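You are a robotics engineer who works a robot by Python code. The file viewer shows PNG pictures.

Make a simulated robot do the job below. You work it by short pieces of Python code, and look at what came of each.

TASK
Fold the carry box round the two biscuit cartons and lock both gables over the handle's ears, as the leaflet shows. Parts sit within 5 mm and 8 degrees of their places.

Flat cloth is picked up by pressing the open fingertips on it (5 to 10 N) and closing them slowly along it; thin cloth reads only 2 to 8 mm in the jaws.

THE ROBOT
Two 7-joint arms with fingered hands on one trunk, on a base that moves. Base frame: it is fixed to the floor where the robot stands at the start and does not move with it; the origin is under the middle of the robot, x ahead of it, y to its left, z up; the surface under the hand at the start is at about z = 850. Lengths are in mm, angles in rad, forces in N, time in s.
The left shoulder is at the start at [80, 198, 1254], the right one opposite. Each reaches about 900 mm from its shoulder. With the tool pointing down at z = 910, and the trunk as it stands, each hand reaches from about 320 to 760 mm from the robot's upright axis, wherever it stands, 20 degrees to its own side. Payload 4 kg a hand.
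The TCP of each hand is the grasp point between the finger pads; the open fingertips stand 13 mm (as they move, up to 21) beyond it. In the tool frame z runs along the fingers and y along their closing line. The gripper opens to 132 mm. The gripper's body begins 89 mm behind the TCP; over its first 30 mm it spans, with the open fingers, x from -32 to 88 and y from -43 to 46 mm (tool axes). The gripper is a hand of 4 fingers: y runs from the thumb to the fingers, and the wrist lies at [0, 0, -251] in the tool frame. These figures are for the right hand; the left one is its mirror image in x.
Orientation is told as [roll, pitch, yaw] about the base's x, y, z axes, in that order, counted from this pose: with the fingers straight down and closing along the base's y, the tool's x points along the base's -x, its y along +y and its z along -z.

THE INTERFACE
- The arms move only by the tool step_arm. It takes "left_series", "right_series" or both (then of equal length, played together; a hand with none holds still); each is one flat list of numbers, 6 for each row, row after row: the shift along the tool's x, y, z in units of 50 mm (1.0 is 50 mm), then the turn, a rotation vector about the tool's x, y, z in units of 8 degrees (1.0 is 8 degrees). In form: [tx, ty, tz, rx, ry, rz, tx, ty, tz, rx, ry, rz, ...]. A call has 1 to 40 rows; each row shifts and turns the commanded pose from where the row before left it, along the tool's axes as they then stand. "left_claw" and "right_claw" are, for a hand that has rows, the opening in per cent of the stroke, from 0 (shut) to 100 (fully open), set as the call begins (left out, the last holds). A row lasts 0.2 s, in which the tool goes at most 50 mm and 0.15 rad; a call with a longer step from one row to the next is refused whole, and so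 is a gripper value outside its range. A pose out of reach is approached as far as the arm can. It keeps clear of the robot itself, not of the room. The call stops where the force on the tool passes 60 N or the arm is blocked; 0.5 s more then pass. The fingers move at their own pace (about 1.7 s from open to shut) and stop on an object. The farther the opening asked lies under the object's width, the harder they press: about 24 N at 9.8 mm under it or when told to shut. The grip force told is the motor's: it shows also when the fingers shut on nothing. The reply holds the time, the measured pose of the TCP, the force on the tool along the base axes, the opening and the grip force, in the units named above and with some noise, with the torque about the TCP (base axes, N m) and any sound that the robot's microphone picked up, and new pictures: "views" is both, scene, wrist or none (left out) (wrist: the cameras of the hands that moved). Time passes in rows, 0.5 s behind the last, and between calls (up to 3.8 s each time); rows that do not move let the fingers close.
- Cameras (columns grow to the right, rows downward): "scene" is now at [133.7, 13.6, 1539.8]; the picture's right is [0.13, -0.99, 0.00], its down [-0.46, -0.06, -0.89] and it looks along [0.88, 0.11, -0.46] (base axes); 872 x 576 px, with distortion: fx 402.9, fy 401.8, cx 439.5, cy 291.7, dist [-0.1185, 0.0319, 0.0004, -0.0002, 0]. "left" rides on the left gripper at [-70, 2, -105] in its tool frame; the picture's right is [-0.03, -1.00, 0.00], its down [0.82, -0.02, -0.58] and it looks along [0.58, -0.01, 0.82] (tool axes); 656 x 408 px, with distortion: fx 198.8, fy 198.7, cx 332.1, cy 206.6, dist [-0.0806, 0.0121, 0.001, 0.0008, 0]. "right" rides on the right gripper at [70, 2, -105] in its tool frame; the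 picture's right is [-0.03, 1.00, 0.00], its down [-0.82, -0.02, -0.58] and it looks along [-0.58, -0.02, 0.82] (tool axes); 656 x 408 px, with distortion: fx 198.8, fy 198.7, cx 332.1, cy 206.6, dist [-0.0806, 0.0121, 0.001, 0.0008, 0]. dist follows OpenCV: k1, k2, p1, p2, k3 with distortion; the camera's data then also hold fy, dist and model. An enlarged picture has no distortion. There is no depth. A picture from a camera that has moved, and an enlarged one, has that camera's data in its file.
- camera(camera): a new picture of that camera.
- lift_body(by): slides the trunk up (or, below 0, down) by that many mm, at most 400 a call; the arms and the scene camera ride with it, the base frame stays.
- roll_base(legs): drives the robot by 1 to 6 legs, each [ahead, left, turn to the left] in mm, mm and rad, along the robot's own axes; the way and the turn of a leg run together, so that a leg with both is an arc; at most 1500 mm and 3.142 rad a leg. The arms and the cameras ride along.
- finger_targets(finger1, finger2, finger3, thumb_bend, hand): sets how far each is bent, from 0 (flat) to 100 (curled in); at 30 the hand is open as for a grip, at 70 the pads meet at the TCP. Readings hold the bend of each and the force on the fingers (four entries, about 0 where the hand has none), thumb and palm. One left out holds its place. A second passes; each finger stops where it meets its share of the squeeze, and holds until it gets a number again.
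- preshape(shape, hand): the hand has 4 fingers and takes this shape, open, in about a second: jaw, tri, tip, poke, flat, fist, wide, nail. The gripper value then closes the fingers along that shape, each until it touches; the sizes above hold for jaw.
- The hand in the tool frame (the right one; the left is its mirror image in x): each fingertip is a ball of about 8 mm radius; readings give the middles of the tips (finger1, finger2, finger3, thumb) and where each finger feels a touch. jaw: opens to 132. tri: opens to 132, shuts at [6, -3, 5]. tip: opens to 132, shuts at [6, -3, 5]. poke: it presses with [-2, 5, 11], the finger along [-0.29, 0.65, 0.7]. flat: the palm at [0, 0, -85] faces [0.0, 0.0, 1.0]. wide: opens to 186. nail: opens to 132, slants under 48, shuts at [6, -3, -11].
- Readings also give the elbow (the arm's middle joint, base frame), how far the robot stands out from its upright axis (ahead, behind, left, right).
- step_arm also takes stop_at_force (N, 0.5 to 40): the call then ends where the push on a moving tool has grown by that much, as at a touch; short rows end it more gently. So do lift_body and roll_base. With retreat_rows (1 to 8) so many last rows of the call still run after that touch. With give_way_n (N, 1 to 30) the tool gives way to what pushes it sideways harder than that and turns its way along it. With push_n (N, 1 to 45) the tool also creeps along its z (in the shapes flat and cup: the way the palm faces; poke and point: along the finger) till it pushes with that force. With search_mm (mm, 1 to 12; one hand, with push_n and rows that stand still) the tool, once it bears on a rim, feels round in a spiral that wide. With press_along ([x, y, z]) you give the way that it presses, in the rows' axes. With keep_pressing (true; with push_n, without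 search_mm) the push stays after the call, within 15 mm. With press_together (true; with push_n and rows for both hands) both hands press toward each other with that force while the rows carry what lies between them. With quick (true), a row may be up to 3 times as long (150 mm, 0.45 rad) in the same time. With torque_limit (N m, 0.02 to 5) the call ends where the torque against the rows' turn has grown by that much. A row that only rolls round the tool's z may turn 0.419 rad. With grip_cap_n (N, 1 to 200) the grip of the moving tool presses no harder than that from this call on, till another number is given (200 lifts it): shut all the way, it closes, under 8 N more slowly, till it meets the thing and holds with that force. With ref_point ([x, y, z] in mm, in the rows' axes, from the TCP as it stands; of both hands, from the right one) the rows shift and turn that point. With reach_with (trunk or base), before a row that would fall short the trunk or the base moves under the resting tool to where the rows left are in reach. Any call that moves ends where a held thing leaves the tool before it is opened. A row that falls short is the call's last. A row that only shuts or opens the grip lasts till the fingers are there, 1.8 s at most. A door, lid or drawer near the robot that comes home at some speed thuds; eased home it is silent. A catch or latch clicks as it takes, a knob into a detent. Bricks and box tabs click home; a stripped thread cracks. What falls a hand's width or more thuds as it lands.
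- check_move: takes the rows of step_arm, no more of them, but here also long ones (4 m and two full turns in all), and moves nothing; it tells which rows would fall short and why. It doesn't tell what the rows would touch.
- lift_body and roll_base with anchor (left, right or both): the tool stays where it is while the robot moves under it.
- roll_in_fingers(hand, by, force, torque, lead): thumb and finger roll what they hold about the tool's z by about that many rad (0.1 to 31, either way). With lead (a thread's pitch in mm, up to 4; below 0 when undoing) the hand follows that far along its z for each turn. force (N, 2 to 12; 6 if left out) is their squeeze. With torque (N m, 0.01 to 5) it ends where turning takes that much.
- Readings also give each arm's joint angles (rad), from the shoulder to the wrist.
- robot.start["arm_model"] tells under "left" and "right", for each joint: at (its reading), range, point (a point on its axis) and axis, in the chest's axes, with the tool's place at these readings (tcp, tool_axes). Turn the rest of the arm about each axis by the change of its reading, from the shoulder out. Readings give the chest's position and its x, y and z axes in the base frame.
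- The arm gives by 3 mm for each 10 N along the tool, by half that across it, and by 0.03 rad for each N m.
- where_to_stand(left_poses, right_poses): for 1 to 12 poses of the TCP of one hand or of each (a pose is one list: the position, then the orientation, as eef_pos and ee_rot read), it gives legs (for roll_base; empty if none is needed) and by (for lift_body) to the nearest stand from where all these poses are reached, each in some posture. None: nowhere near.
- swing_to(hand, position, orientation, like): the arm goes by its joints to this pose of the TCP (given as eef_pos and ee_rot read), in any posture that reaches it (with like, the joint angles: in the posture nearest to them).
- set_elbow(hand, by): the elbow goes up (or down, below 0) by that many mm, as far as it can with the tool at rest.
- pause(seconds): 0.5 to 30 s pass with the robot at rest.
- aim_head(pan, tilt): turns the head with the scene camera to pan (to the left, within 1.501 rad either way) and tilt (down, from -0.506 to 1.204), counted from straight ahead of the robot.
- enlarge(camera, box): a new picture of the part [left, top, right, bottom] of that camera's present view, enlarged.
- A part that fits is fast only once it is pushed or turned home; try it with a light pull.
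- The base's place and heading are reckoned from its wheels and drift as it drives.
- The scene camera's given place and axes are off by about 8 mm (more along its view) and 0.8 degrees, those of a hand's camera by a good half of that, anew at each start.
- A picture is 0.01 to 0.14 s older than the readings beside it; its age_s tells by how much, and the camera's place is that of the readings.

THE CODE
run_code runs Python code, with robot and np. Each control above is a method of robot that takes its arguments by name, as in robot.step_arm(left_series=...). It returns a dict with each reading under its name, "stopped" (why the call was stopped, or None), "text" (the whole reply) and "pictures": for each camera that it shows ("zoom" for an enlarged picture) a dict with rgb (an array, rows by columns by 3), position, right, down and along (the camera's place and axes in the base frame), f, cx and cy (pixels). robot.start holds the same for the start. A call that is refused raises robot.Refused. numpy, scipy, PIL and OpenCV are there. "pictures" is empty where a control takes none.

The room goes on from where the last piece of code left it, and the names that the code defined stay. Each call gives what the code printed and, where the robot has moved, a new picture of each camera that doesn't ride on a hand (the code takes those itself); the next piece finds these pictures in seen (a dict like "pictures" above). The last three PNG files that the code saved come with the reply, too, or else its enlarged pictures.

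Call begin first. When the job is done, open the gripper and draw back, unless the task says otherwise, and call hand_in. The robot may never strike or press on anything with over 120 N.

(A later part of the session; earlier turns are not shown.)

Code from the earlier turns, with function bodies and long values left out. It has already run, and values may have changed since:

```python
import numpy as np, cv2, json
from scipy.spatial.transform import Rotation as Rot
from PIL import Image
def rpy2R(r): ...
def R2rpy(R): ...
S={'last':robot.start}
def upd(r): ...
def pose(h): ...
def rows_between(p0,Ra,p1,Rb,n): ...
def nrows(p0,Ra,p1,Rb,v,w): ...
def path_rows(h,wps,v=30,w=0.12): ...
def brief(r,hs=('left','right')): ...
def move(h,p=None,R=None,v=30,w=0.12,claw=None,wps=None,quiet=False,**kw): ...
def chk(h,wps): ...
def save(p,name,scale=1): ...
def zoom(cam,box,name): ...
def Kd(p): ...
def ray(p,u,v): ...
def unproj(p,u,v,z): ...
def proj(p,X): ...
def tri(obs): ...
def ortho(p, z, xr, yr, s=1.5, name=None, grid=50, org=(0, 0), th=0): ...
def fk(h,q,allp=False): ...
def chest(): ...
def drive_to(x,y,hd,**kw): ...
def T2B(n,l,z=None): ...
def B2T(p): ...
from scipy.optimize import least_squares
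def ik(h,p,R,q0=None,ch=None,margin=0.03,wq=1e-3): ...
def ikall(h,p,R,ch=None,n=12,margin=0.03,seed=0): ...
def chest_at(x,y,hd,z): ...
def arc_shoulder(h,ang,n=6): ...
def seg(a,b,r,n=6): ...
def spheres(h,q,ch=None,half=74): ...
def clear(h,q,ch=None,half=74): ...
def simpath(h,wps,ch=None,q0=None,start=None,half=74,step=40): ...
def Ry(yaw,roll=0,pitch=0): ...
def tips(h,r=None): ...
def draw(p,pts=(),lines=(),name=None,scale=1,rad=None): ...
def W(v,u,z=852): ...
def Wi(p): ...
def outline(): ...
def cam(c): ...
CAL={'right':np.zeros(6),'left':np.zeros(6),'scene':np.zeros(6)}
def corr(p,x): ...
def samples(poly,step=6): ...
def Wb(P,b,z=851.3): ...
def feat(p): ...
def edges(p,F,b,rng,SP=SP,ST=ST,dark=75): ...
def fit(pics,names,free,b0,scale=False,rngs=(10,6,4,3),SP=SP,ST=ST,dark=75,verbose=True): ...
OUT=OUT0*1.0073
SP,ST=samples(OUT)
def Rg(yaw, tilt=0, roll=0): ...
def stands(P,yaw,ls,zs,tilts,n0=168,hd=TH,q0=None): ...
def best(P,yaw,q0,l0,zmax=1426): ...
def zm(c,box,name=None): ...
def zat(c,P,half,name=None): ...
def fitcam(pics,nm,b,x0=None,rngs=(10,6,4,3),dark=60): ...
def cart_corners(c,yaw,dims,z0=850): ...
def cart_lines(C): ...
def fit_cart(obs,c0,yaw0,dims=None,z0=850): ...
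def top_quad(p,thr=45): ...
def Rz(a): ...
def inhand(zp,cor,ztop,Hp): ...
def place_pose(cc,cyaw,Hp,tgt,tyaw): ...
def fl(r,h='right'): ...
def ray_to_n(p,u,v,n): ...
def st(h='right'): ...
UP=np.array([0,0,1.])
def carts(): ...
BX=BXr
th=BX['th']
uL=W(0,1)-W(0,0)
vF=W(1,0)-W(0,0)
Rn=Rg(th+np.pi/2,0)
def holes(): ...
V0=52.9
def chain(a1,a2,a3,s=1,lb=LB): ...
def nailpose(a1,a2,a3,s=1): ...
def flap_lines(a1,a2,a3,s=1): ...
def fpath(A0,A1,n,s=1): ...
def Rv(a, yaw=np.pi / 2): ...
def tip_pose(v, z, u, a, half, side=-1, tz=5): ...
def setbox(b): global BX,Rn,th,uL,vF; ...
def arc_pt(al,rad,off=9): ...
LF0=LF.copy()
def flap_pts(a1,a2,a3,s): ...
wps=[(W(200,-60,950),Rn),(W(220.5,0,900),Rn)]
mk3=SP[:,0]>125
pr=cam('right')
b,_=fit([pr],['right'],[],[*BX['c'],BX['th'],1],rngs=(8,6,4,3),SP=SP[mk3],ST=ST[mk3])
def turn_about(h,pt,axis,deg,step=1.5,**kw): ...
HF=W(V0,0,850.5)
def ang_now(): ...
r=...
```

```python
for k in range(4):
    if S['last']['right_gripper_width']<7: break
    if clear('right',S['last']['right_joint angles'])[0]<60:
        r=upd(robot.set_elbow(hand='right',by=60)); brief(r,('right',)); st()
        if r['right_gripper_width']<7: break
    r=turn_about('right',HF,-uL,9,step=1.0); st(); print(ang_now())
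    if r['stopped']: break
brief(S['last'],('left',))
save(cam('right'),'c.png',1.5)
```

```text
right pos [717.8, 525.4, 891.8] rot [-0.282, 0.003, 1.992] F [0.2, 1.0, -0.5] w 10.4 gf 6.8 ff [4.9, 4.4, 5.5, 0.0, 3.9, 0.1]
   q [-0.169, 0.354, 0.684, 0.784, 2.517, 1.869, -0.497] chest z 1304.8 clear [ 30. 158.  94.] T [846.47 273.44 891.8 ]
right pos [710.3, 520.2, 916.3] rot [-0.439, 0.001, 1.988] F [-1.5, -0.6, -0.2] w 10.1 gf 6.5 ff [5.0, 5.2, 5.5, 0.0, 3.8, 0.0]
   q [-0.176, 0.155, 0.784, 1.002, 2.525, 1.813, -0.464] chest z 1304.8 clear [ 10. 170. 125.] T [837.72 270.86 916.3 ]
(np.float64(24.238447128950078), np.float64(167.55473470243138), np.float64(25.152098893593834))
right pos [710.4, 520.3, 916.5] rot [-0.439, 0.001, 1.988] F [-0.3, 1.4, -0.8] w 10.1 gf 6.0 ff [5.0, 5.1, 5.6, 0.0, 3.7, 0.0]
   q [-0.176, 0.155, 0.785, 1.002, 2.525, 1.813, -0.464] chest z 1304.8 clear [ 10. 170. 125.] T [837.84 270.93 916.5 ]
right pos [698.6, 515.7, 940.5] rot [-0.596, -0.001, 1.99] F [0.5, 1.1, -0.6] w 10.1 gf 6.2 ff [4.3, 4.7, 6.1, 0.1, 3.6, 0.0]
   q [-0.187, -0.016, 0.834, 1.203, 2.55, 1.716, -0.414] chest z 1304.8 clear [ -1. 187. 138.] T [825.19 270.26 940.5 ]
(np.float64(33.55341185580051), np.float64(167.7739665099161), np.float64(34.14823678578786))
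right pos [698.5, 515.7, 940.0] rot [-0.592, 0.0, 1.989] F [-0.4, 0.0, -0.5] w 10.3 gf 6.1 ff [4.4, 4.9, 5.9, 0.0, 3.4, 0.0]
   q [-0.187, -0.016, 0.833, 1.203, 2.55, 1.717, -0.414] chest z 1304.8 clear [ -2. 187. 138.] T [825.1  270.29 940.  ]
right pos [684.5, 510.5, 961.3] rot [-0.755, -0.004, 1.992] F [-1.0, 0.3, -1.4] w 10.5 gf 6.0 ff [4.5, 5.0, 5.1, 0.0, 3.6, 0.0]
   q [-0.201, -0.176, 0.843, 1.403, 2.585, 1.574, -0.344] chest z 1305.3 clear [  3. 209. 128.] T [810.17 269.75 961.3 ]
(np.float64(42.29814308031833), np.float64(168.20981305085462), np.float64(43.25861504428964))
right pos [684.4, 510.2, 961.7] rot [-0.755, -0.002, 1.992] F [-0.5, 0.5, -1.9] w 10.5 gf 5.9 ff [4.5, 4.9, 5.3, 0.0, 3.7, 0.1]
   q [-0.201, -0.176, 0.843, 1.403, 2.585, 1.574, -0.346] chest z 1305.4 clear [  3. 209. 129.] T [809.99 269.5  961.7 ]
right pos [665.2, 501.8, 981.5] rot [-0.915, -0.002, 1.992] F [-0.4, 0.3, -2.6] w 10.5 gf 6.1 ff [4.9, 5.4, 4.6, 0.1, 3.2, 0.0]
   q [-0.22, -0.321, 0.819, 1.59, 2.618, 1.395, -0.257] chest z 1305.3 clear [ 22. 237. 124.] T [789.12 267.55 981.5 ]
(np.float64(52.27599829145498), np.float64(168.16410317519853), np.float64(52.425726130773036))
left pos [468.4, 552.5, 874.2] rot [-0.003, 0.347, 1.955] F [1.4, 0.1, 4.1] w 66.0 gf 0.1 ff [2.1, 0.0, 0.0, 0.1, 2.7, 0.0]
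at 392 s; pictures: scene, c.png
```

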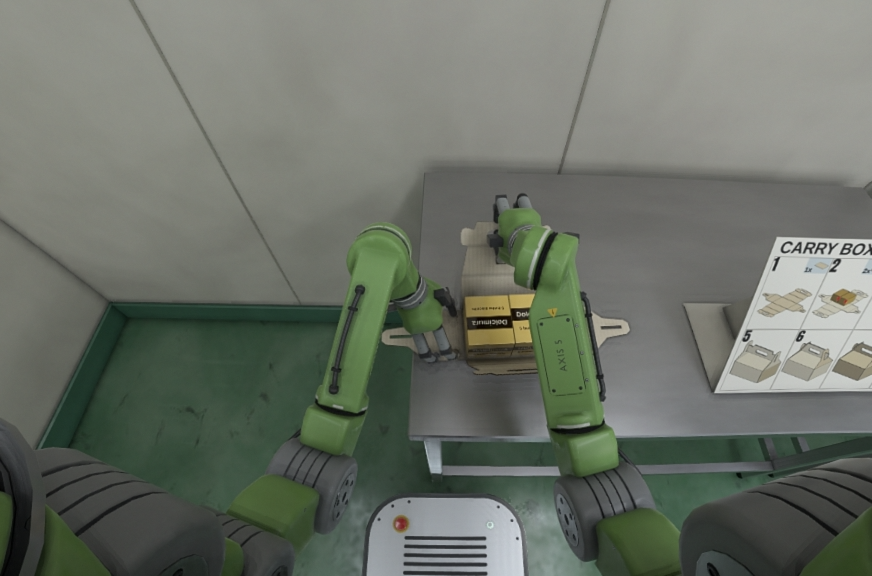

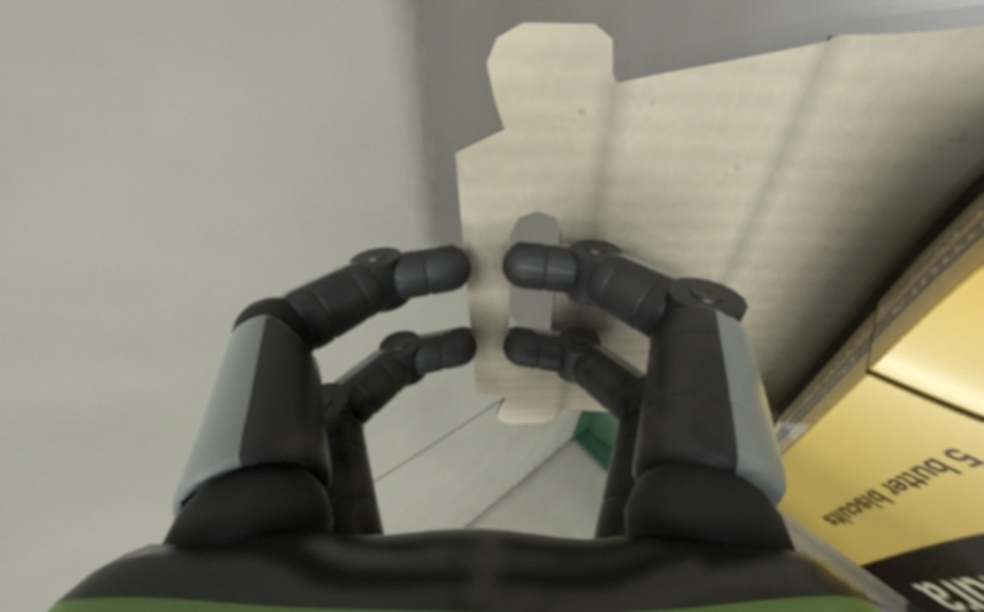

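```python
def rot_wps(h,pt,axis,degs):
    p,R=pose(h); out=[]
    for d in degs:
        Q=Rot.from_rotvec(axis*np.radians(d)).as_matrix(); out.append((pt+Q@(p-pt),Q@R))
    return out
w=rot_wps('right',HF,-uL,[6,12,18,24,30,36]); simpath('right',w,half=14); chk('right',w);
zs2=zat('scene',W(-40,0,930),200); draw(zs2,[],flap_lines(61,61,61,-1),'z3.png');
```

```text
-> [775. 266. 992.] q [-0.23 -0.41  0.78  1.7   2.64  1.25 -0.18] err 0 0.00 clear leaflet,wall,table [ 27. 288. 119.]
  -> [ 760.  265. 1001.] q [-0.25 -0.48  0.73  1.79  2.65  1.09 -0.1 ] err 0 0.00 clear leaflet,wall,table [ 31. 304. 141.]
  -> [ 744.  263. 1008.] q [-0.27 -0.55  0.67  1.87  2.64  0.92  0.01] err 0 0.00 clear leaflet,wall,table [ 30. 321. 140.]
  -> [ 727.  261. 1013.] q [-0.29 -0.61  0.6   1.94  2.59  0.73  0.16] err 0 0.00 clear leaflet,wall,table [ 14. 339. 142.]
  -> [ 710.  259. 1017.] q [-0.31 -0.64  0.5   1.99  2.47  0.55  0.37] err 0 0.00 clear leaflet,wall,table [ -8. 357. 134.]
  -> [ 692.  258. 1018.] q [-0.33 -0.61  0.32  2.07  2.2   0.41  0.72] err 0 0.00 clear leaflet,wall,table [-29. 376. 121.]
every row is in reach
right fingertips at the last pose, as now bent (base frame): [[576.0, 441.0, 1005.0], [561.0, 474.0, 1006.0], [563.0, 475.0, 1032.0], [577.0, 441.0, 1032.0]]
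at 392 s; pictures: scene, z3.png
```

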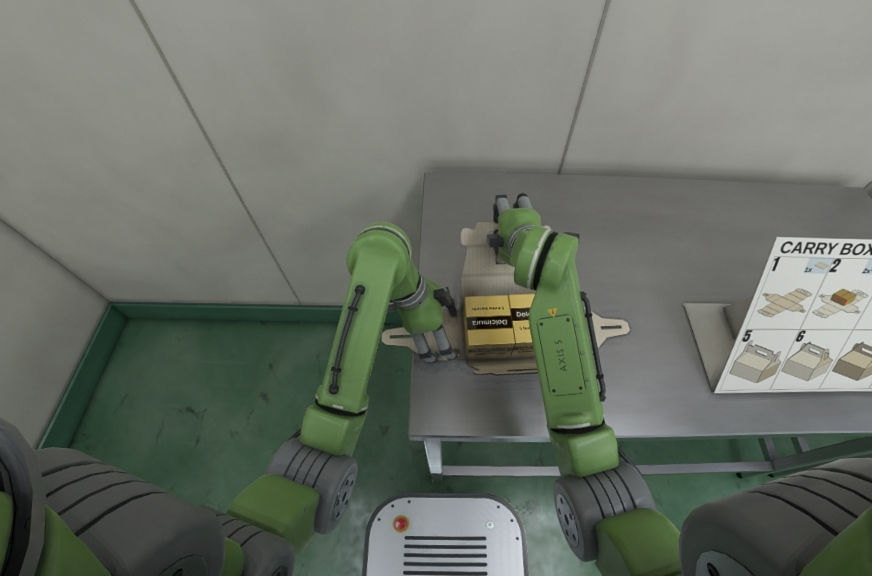

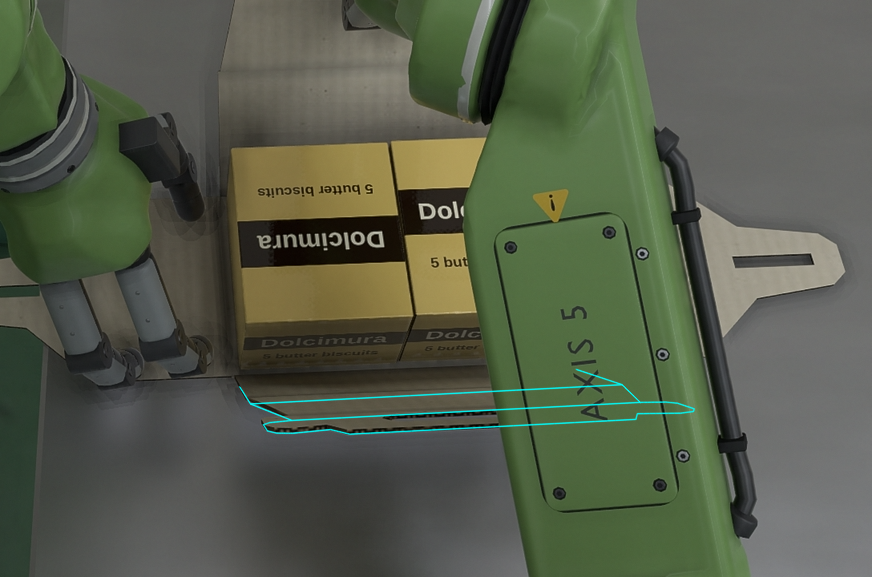

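```python
r=turn_about('right',HF,-uL,21,step=1.0); st(); print(ang_now())
if not r['stopped']:
    upd(robot.pause(seconds=1.5))
    r=turn_about('right',HF,-uL,-14,step=1.5); st(); print(ang_now())
r=upd(robot.step_arm(right_series=[0]*6*4,right_claw=15)); brief(r)
upd(robot.pause(seconds=1))
prc=corr(cam('right'),CAL['right']); draw(prc,[],flap_lines(45,45,45,1),'c.png',1.5);
```

```text
right pos [618.8, 480.0, 1009.2] rot [-1.275, -0.001, 1.992] F [-0.6, 1.6, -3.6] w 10.6 gf 6.1 ff [5.1, 5.7, 4.6, 0.0, 3.6, 0.0]
   q [-0.274, -0.578, 0.637, 1.904, 2.627, 0.833, 0.07] chest z 1305.7 clear [ 27. 312. 144.] T [ 738.22  261.43 1009.2 ]
(np.float64(72.25516832119165), np.float64(167.63759956436863), np.float64(73.05196326384703))
right pos [650.4, 494.3, 992.1] rot [-1.04, 0.001, 1.988] F [-0.8, 0.5, -1.0] w 10.4 gf 5.8 ff [4.5, 4.6, 5.3, 0.0, 3.4, 0.1]
   q [-0.236, -0.421, 0.77, 1.721, 2.635, 1.223, -0.166] chest z 1305.8 clear [ 30. 262. 117.] T [772.71 265.08 992.1 ]
(np.float64(58.99928510728903), np.float64(167.14543359929343), np.float64(59.58574307190578))
left pos [468.4, 552.7, 873.8] rot [0.004, 0.35, 1.958] F [-0.3, 1.4, 4.2] w 65.4 gf 0.2 ff [3.8, 0.0, 0.0, 0.0, 0.0, 0.1]
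right pos [650.9, 494.7, 991.4] rot [-1.04, 0.002, 1.99] F [0.2, 1.1, -0.5] w 19.1 gf 0.1 ff [0.0, 0.1, 0.0, 0.0, 0.0, 0.0]
at 403 s; pictures: scene, c.png
```

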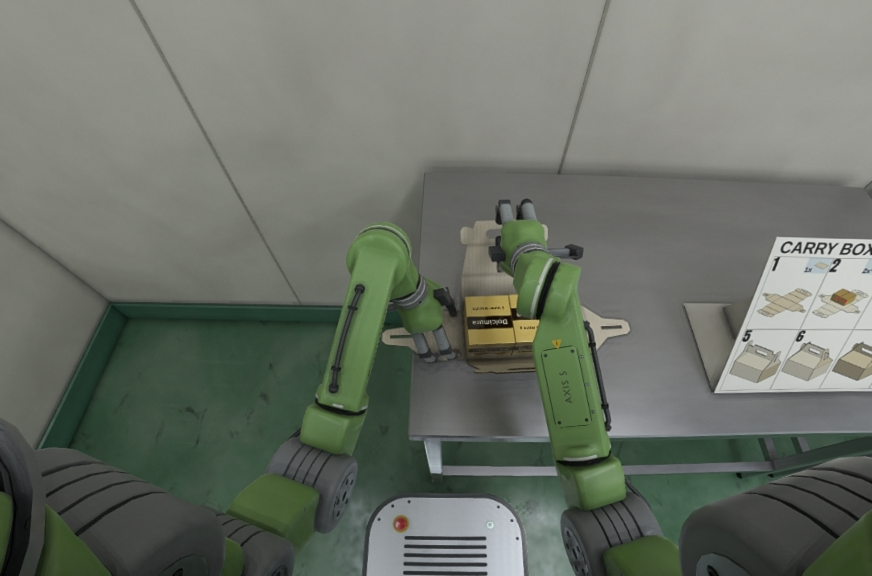

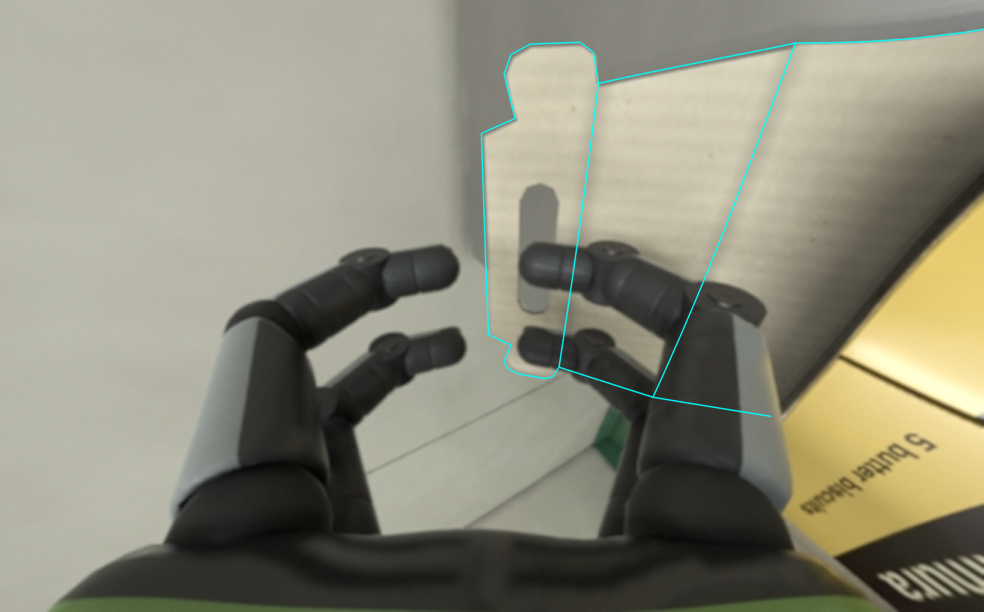

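```python
LF=np.vstack([LF0,flap_pts(61,61,61,-1)])
def far_pt(al,rad,off=9):
    v,z=arc_pt(al,rad,off); return (-v,z)
UO=-58
w1=[(W(125,0,1040),Rv(45)),(W(140,-30,1060),Rv(20)),tip_pose(205,1020,UO,0,41,1)]
w2=[tip_pose(196,958,UO,0,41,1),tip_pose(*far_pt(45,163,12),UO,0,41,1)]
w3=[tip_pose(*far_pt(al,rad),UO,0,41,1) for al,rad in ((48,160),(55,150),(65,135),(75,120),(85,112),(92,112))]
simpath('right',w1+w2+w3,half=41); chk('right',w1+w2+w3);
```

```text
-> [ 756.  263. 1040.] q [-0.22 -0.36  1.07  1.58  2.46  1.82 -0.46] err 0 0.00 clear leaflet,wall,table [ 46. 281. 139.]
  -> [ 774.  235. 1060.] q [-0.12  0.01  1.33  0.9   2.19  2.43 -0.89] err 0 0.00 clear leaflet,wall,table [ 54. 260. 173.]
  -> [ 801.  209. 1025.] q [-0.06  0.5   1.07  0.39  2.11  2.56 -1.05] err 0 0.00 clear leaflet,wall,table [ 97. 225. 207.]
  -> [792. 208. 963.] q [-0.06  0.39  0.98  0.53  2.21  2.43 -0.95] err 0 0.00 clear leaflet,wall,table [ 89. 229. 145.]
  -> [773. 206. 963.] q [-0.06  0.27  1.08  0.56  2.17  2.48 -0.98] err 0 0.00 clear leaflet,wall,table [ 83. 253. 145.]
  -> [763. 205. 969.] q [-0.06  0.22  1.15  0.56  2.14  2.52 -1.01] err 0 0.00 clear leaflet,wall,table [ 86. 263. 151.]
  -> [742. 203. 974.] q [-0.06  0.11  1.27  0.58  2.1   2.57 -1.05] err 0 0.00 clear leaflet,wall,table [ 85. 283. 156.]
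  -> [714. 200. 975.] q [-0.06 -0.05  1.41  0.62  2.07  2.61 -1.09] err 0 0.00 clear leaflet,wall,table [ 82. 311. 157.]
  -> [689. 198. 970.] q [-0.05 -0.2   1.49  0.69  2.05  2.63 -1.11] err 0 0.00 clear leaflet,wall,table [ 77. 336. 152.]
  -> [668. 196. 967.] q [-0.05 -0.32  1.56  0.75  2.04  2.65 -1.12] err 0 0.00 clear leaflet,wall,table [ 75. 357. 149.]
  -> [655. 194. 968.] q [-0.05 -0.4   1.61  0.79  2.03  2.66 -1.13] err 0 0.00 clear leaflet,wall,table [ 71. 371. 150.]
every row is in reach
right fingertips at the last pose, as now bent (base frame): [[553.0, 366.0, 980.0], [538.0, 399.0, 980.0], [571.0, 414.0, 979.0], [585.0, 381.0, 979.0]]
at 403 s; pictures: scene
```

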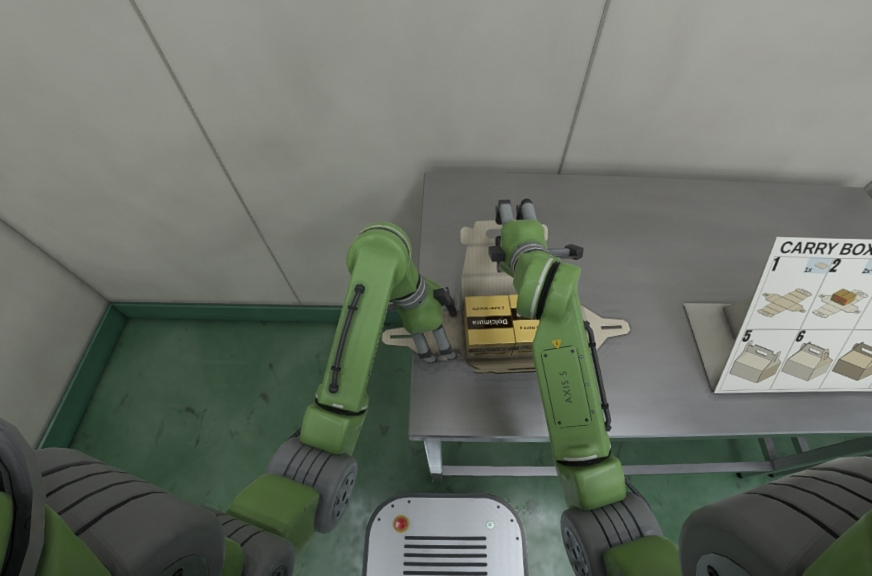

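```python
r=upd(robot.step_arm(left_series=[0]*6*5,push_n=13,keep_pressing=True)); brief(r,('left',))
move('right',wps=w1[:2],v=20)
r=upd(robot.preshape(shape='jaw',hand='right'))
move('right',wps=w1[2:],v=20,claw=50,grip_cap_n=200); st()
r=move('right',wps=w2,v=10,stop_at_force=4); st(); print([Wi(t) for t in tips('right')])
prc=corr(cam('right'),CAL['right']); draw(prc,[],flap_lines(45,45,45,1),'c.png',1.5);
```

```text
left pos [469.4, 552.3, 872.4] rot [0.003, 0.342, 1.956] F [-0.5, 3.4, 12.0] w 65.5 gf 0.0 ff [11.3, 0.1, 0.0, 0.0, 1.3, 0.0]
right pos [661.0, 465.9, 1060.2] rot [-0.341, 0.0, 2.003] F [-0.3, -0.4, 0.6] w 19.2 gf 0.1 ff [0.0, 0.0, 0.0, 0.0, 0.0, 0.0]
right pos [694.8, 450.0, 1024.7] rot [0.012, 0.003, 1.993] F [-1.0, 0.0, 0.1] w 81.5 gf 0.1 ff [0.0, 0.1, 0.1, 0.0, 0.1, 0.0]
   q [-0.056, 0.51, 1.065, 0.386, 2.087, 2.585, -1.066] chest z 1305.3 clear [127. 196. 209.] T [ 800.96  209.08 1024.7 ]
right pos [670.2, 439.3, 963.6] rot [-0.011, -0.003, 1.993] F [0.7, -0.1, -0.7] w 65.7 gf 0.0 ff [0.0, 0.0, 0.0, 0.1, 0.0, 0.0]
   q [-0.052, 0.267, 1.072, 0.602, 2.164, 2.496, -0.998] chest z 1306.3 clear [ 81. 224. 150.] T [774.24 206.64 963.6 ]
[array([ 97.07, -75.68, 958.1 ]), array([ 97.39, -40.58, 958.21]), array([178.19, -39.83, 958.4 ]), array([178.76, -76.03, 958.9 ])]
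at 413 s; pictures: scene, c.png
```

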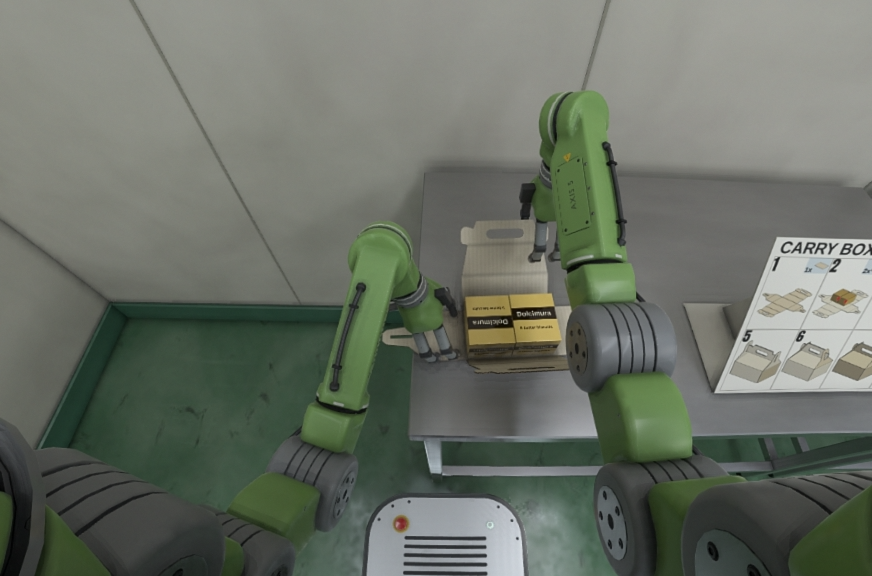

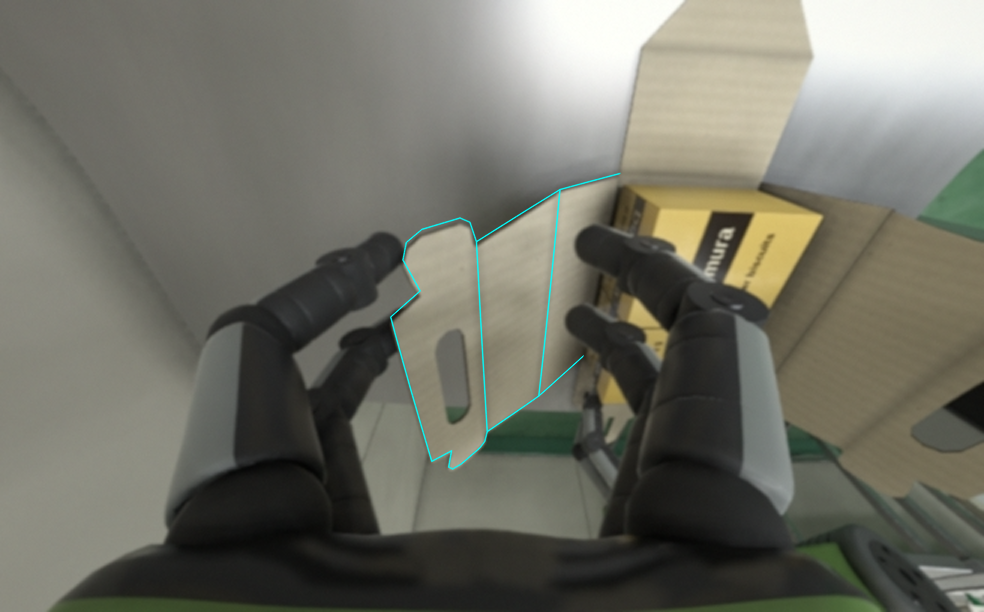

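```python
r=move('right',wps=w3,v=6,stop_at_force=4); st()
r=upd(robot.pause(seconds=1.5)); print(r.get('right_touch'),r['right_finger forces'],[Wi(t) for t in tips('right')][2:])
ims=[draw(corr(cam('right'),CAL['right']),[],flap_lines(92,92,92,1)+carts())]
wb=[tip_pose(*far_pt(al,rad),UO,0,41,1) for al,rad in ((85,112),(75,120),(65,135),(56,150))]
r=move('right',wps=wb,v=10,stop_at_force=4); upd(robot.pause(seconds=1))
ims.append(draw(corr(cam('right'),CAL['right']),[],flap_lines(61,61,61,1)+carts()))
Image.fromarray(np.hstack(ims)).save('c.png')
```

```text
right pos [561.4, 389.8, 967.9] rot [-0.004, 0.005, 1.993] F [0.6, 0.3, 0.1] w 65.7 gf 0.2 ff [0.1, 0.0, 0.6, 0.0, 0.0, 0.1]
   q [-0.052, -0.391, 1.587, 0.817, 2.0, 2.686, -1.157] chest z 1305.6 clear [ 42. 344. 153.] T [655.4  193.81 967.9 ]
[None, None, [-18.3, -34.0, 4.9], None] [0.0, 0.0, 0.5, 0.0, 0.0, 0.1] [array([ 58.36, -40.47, 961.87]), array([ 58.94, -76.67, 962.66])]
right pos [639.3, 426.4, 974.7] rot [0.007, -0.005, 1.994] F [-0.5, -0.7, -0.6] w 66.1 gf 0.1 ff [0.1, 0.1, 0.1, 0.1, 0.1, 0.1]
at 425 s; pictures: scene, c.png
```

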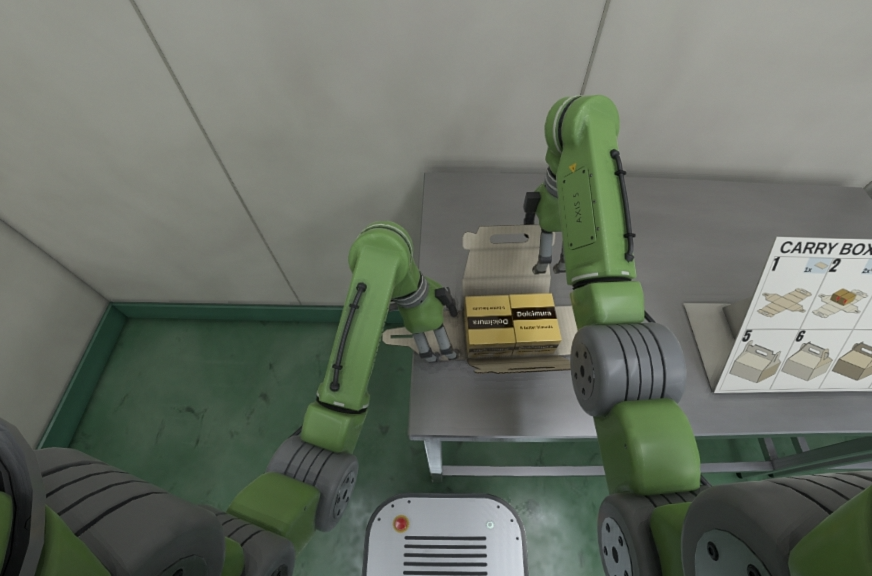

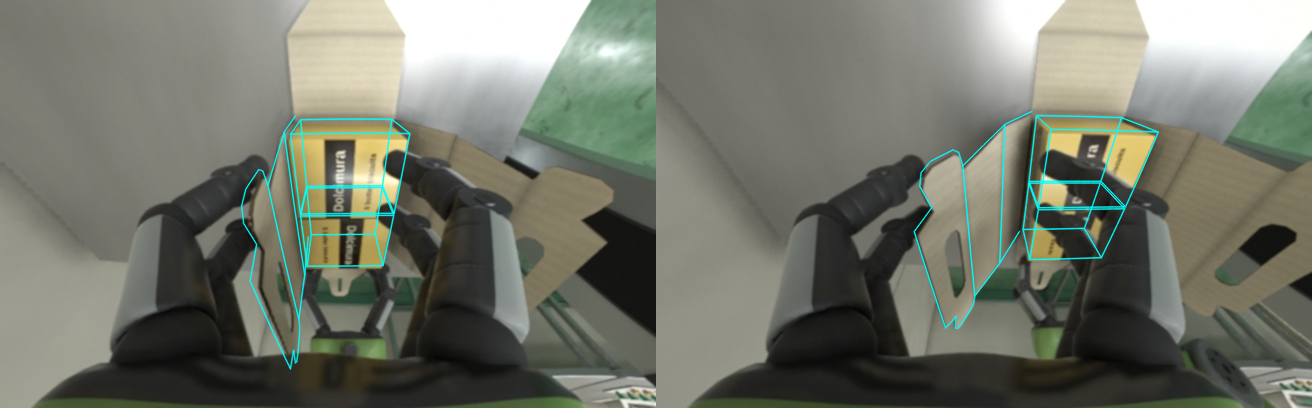

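```python
p,R=pose('right')
move('right',wps=[(p-uL*80,R)],v=15,stop_at_force=4)
move('right',wps=[(W(60,-170,1060),R)],v=25)
p,R=pose('left')
move('left',wps=[(p+UP*25+uL*15,R),(W(0,200,940),Rg(th+np.pi/2,0.8))],v=15)
r=upd(robot.preshape(shape='wide',hand='left')); fl(r,'left'); print(r['left_gripper_width'])
LF=np.vstack([LF0,flap_pts(61,61,61,-1),flap_pts(61,61,61,1)])
upd(robot.pause(seconds=0.5))
mkE=np.abs(SP[:,1])>100
zs=zat('scene',W(0,30,900),330)
b,_=fit([zs['raw']],['scene'],[],[*BX['c'],BX['th'],1],rngs=(8,6,3,2),dark=60,SP=SP[mkE],ST=ST[mkE])
draw(zs,tips('left'),outline()+carts()+flap_lines(61,61,61,-1)+flap_lines(61,61,61,1),'z1.png',rad=8)
pl=corr(cam('left'),CAL['left']); draw(pl,tips('left'),outline()+carts()+flap_lines(61,61,61,-1)+flap_lines(61,61,61,1),'c.png',1.5,rad=8); print(BX)
```

```text
right pos [672.3, 351.6, 975.8] rot [0.007, -0.006, 1.994] F [-0.8, -0.7, -0.4] w 66.1 gf 0.0 ff [0.0, 0.0, 0.0, 0.1, 0.0, 0.0]
right pos [647.4, 305.9, 1058.5] rot [0.007, -0.006, 1.994] F [0.5, 0.4, 0.5] w 66.1 gf 0.2 ff [0.1, 0.1, 0.1, 0.0, 0.0, 0.1]
left pos [437.1, 617.9, 934.1] rot [-0.019, 0.809, 1.984] F [0.9, 0.0, 0.7] w 65.9 gf 0.1 ff [0.1, 0.0, 0.0, 0.0, 0.1, 0.0]
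   tips [[-18.1, 101.4, -12.3], [18.1, 101.5, -12.0], [17.7, -102.9, -11.8], [-17.7, -98.0, -10.1]] bend [3.0, 3.0, 2.0, 28.0]
160.7
n [65] medres 0.27 b [524.44 440.2 ] [636.14 253.27] th 0.4108 scale 1.0000 {}
{'c': array([521.2 , 435.77]), 'th': 0.4228306042503557}
at 433 s; pictures: scene, z1.png, c.png
```

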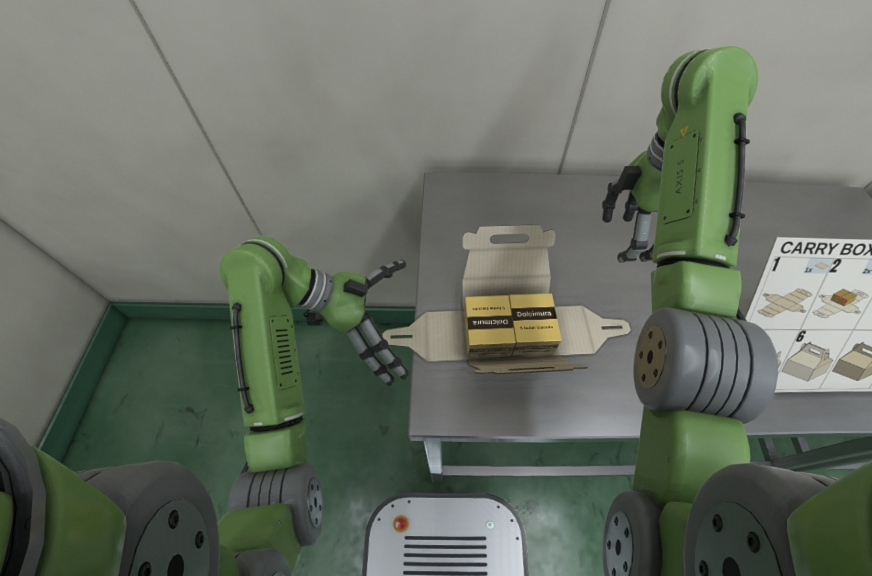

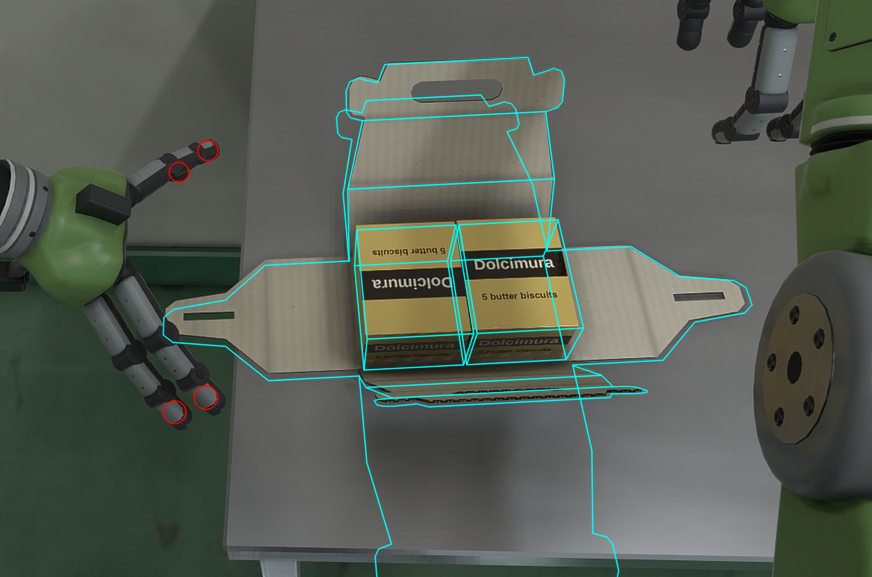

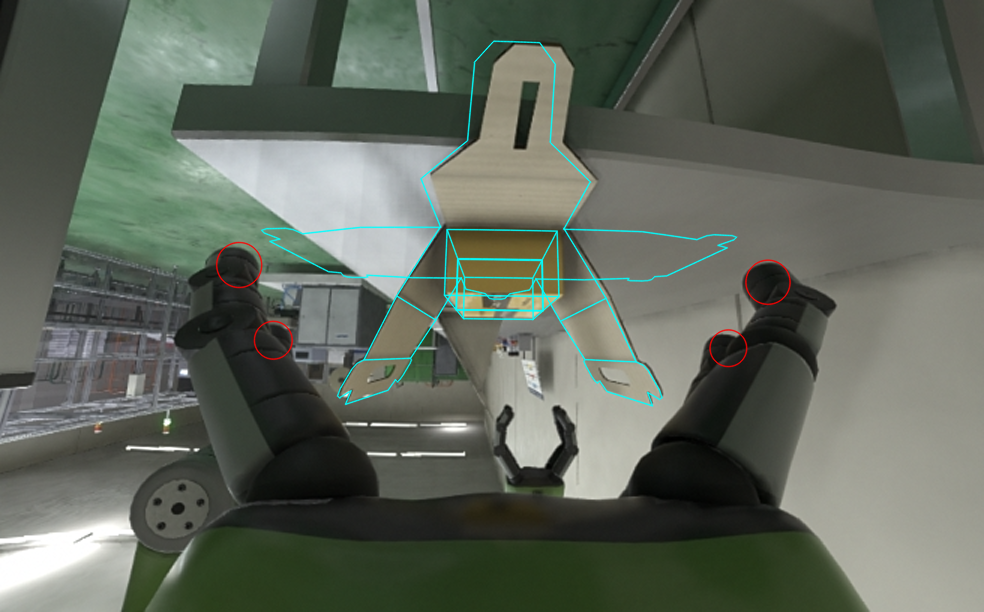

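```python
BXr=dict(BX)
zl=zm('left',[200,10,480,280],'z1.png'); print(zl['rgb'].shape)
draw(zl,[],outline()+carts()+flap_lines(61,61,61,-1)+flap_lines(61,61,61,1),'z2.png',1.5);
```

```text
(412, 656, 3)
at 433 s; pictures: z1.png, z2.png
```

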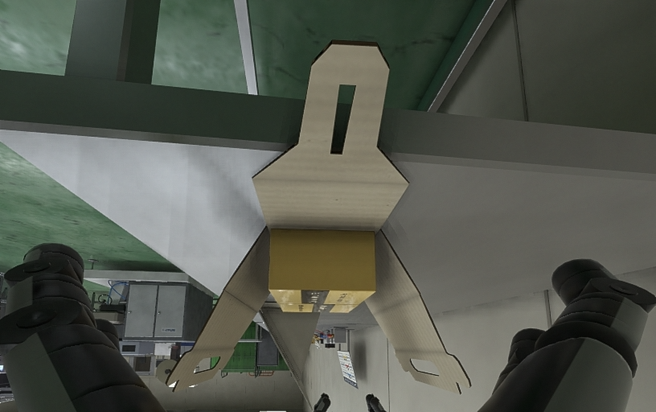

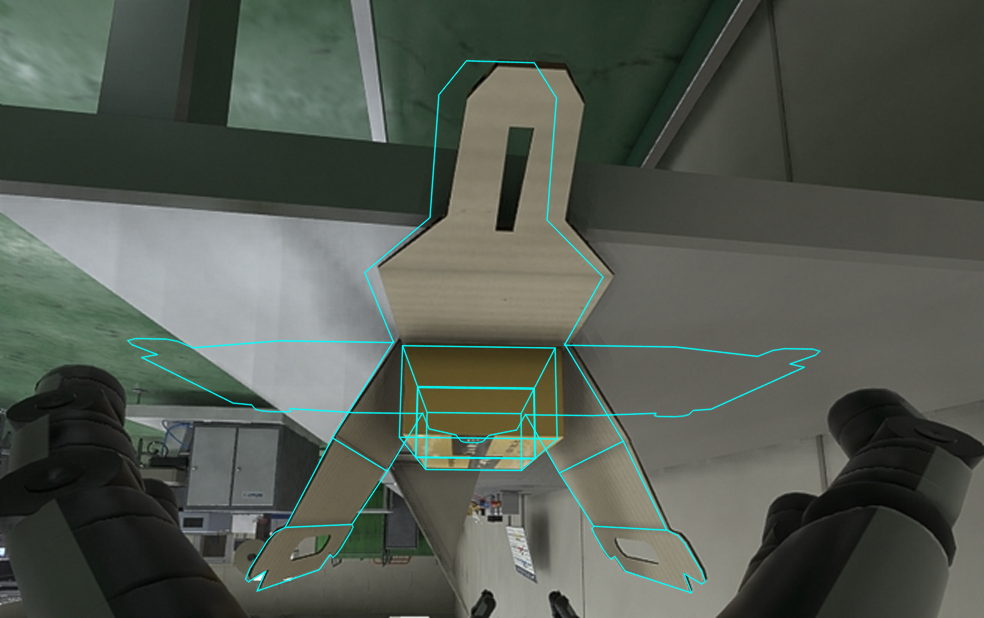

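```python
def fit_pts(p,prs,b0=None,free_z=False):
    def f(x):
        c,s=np.cos(x[2]),np.sin(x[2])
        X=np.array([[x[0]+c*v-s*u,x[1]+s*v+c*u,z+(x[3] if free_z else 0)] for (v,u,z),_ in prs]); return (proj(p,X)-np.array([uv for _,uv in prs])).ravel()
    s=least_squares(f,np.r_[BX['c'],BX['th'],0] if free_z else np.r_[BX['c'],BX['th']]); print('fit',s.x,'th %.4f'%s.x[2],'res',np.abs(s.fun).max().round(1)); return s.x
prs=[((-8,243.8,852),(332,44)),((8,243.8,852),(377,45)),((-15.1,235.7,852),(311,66)),((15.1,235.7,852),(389,69)),((-21.2,192.4,852),(298,145)),((21.2,192.4,852),(378,147)),((-52.9,158.1,852),(252,178)),((52.9,158.1,852),(409,184)),((-52.9,86,852),(266,226)),((52.9,86,852),(381,229))]
bl=fit_pts(zl,prs,free_z=True); setbox(bl)
Rs=Rg(th+np.pi/2,0.85)
def lpose(u,z,R,tip=(18,0,-12),v=0): return W(v,u,z)-R@np.array(tip,float)
Ps=lpose(77,852+42,Rs)
print('TCP',Wi(Ps),'lower tips',Wi(Ps+Rs@[-18,0,-12]),'camera',Wi(Ps+Rs@[-70,0,-105]),Wi(Ps+Rs@[-88,0,-89]),Wi(Ps+Rs@[-88,0,-120]))
wl=[(Ps+uL*45+UP*10,Rs),(Ps,Rs)]
simpath('left',wl,half=101); chk('left',wl);
```

```text
fit [524.9  434.97   0.4   -1.67] th 0.4027 res 2.3
TCP [  0.    79.86 872.56] lower tips [  0.   100.76 866.95] camera [  0.   204.95 889.27] [ -0.   204.81 865.18] [  0.   228.1  885.64]
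  -> [625. 373. 883.] q [-0.02 -0.13  0.43  1.58  1.6  -2.14 -2.12] err 0 0.00 clear leaflet,wall,table [ 22. 349.  21.]
  -> [628. 328. 873.] q [-0.14 -0.1   0.39  1.56  1.48 -1.98 -2.16] err 0 0.00 clear leaflet,wall,table [  4. 345.  11.]
every row is in reach
left fingertips at the last pose, as now bent (base frame): [[390.0, 488.0, 867.0], [399.0, 467.0, 894.0], [587.0, 545.0, 894.0], [577.0, 568.0, 868.0]]
at 433 s; pictures: scene
```

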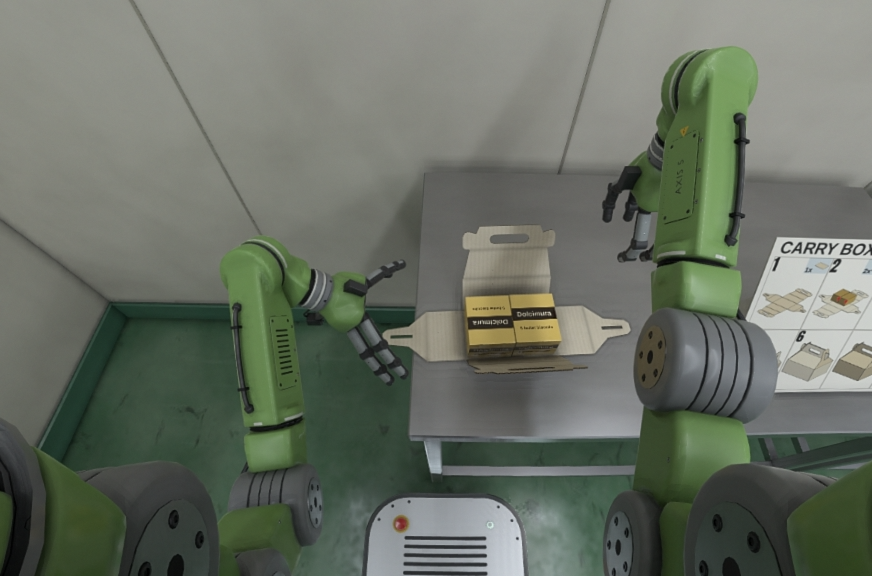

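```python
r=move('left',wps=wl[:1],v=15,stop_at_force=4)
r=move('left',wps=wl[1:],v=5,stop_at_force=2.5); print([Wi(t) for t in tips('left')],r.get('left_touch'))
pl=corr(cam('left'),CAL['left']); draw(pl,tips('left'),flap_lines(61,61,61,-1)+flap_lines(61,61,61,1),'c.png',1.5,rad=8)
zs=zat('scene',W(0,50,900),220,'z1.png')
```

```text
left pos [474.4, 549.9, 881.4] rot [0.002, 0.845, 1.969] F [0.2, 0.6, -0.2] w 186.2 gf 0.0 ff [0.0, 0.0, 0.1, 0.0, 0.0, 0.0]
left pos [493.8, 508.0, 873.6] rot [0.003, 0.853, 1.979] F [-0.6, 0.4, 0.2] w 186.2 gf 0.0 ff [0.0, 0.4, 0.4, 0.0, 0.0, 0.0]
[array([-101.88,  101.  ,  867.35]), array([-102.54,   76.99,  895.91]), array([103.66,  77.24, 895.39]), array([100.72, 102.  , 868.7 ])] [None, [25.0, 88.0, -26.1], [24.9, -86.2, -25.6], None]
at 440 s; pictures: scene, c.png, z1.png
```

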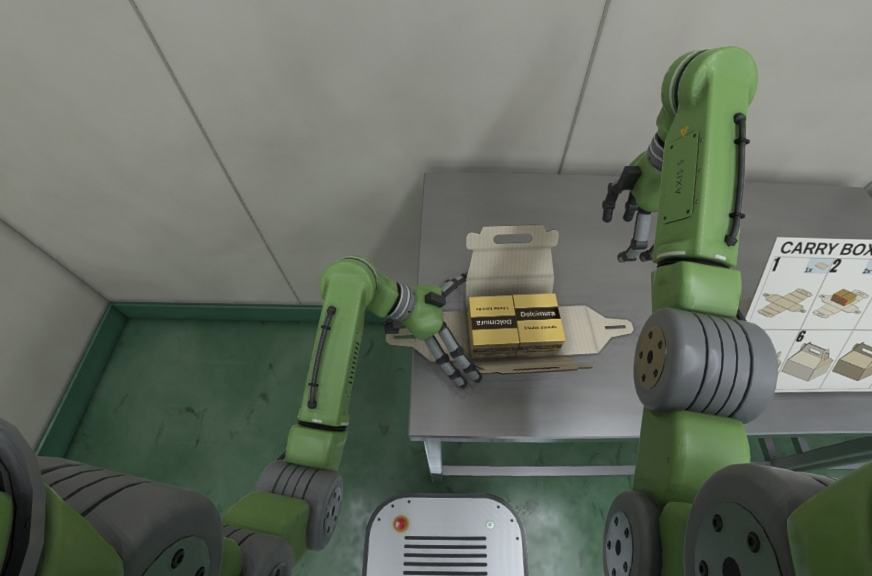

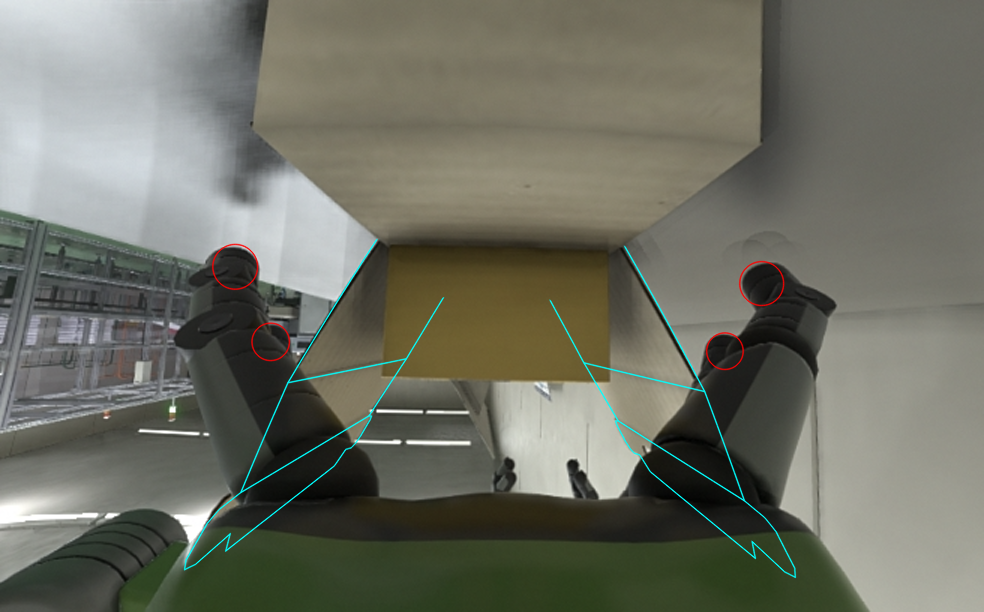

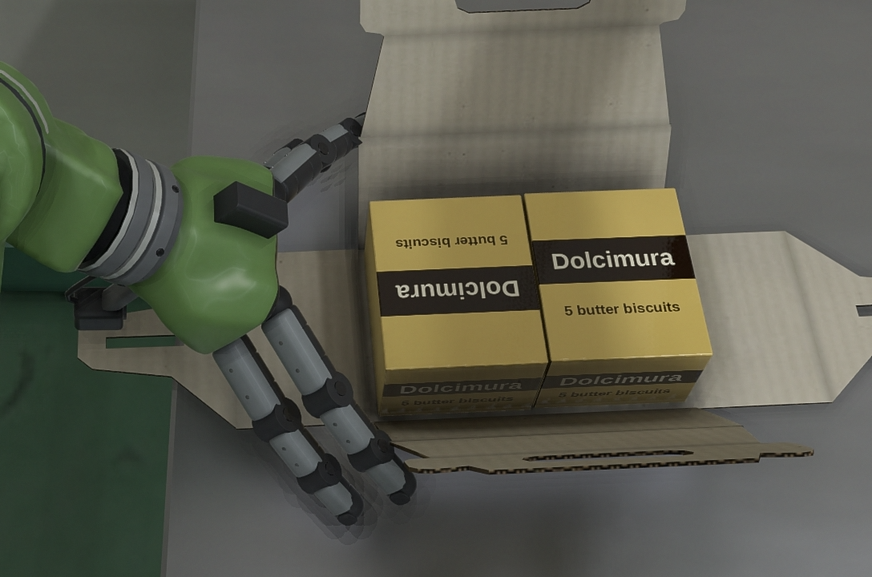

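```python
ims=[]
for cl,dz_ in ((87,5),(74,8)):
    p,R=pose('left')
    rows=rows_between(p,R,p+UP*dz_,R,2)+[0]*6*3
    r=upd(robot.step_arm(left_series=[float(x) for x in rows],left_claw=cl,grip_cap_n=6)); brief(r,('left',)); print('  ',[Wi(t) for t in tips('left')],r.get('left_touch'))
    ims.append(cam('left')['rgb'])
Image.fromarray(np.hstack(ims)).save('c.png')
zs=zat('scene',W(0,50,900),220,'z1.png')
```

```text
left pos [494.4, 507.7, 878.8] rot [0.003, 0.853, 1.981] F [-0.6, 1.5, 0.1] w 161.1 gf 0.1 ff [0.0, 0.2, 0.1, 0.0, 0.0, 0.0]
   [array([-87.16,  92.62, 867.1 ]), array([-88.38,  69.22, 895.26]), array([ 89.82,  70.69, 894.31]), array([ 88.64,  94.91, 867.93])] None
left pos [494.6, 507.9, 885.3] rot [0.003, 0.853, 1.979] F [-0.9, 0.5, 0.2] w 132.4 gf 0.1 ff [0.1, 0.7, 0.4, 0.0, 0.0, 0.0]
   [array([-76.16,  87.97, 869.23]), array([-78.73,  64.61, 897.04]), array([ 79.07,  65.33, 896.5 ]), array([ 77.54,  88.2 , 869.09])] [None, [22.0, 68.3, -12.7], [22.9, -67.8, -11.7], None]
at 443 s; pictures: scene, c.png, z1.png
```

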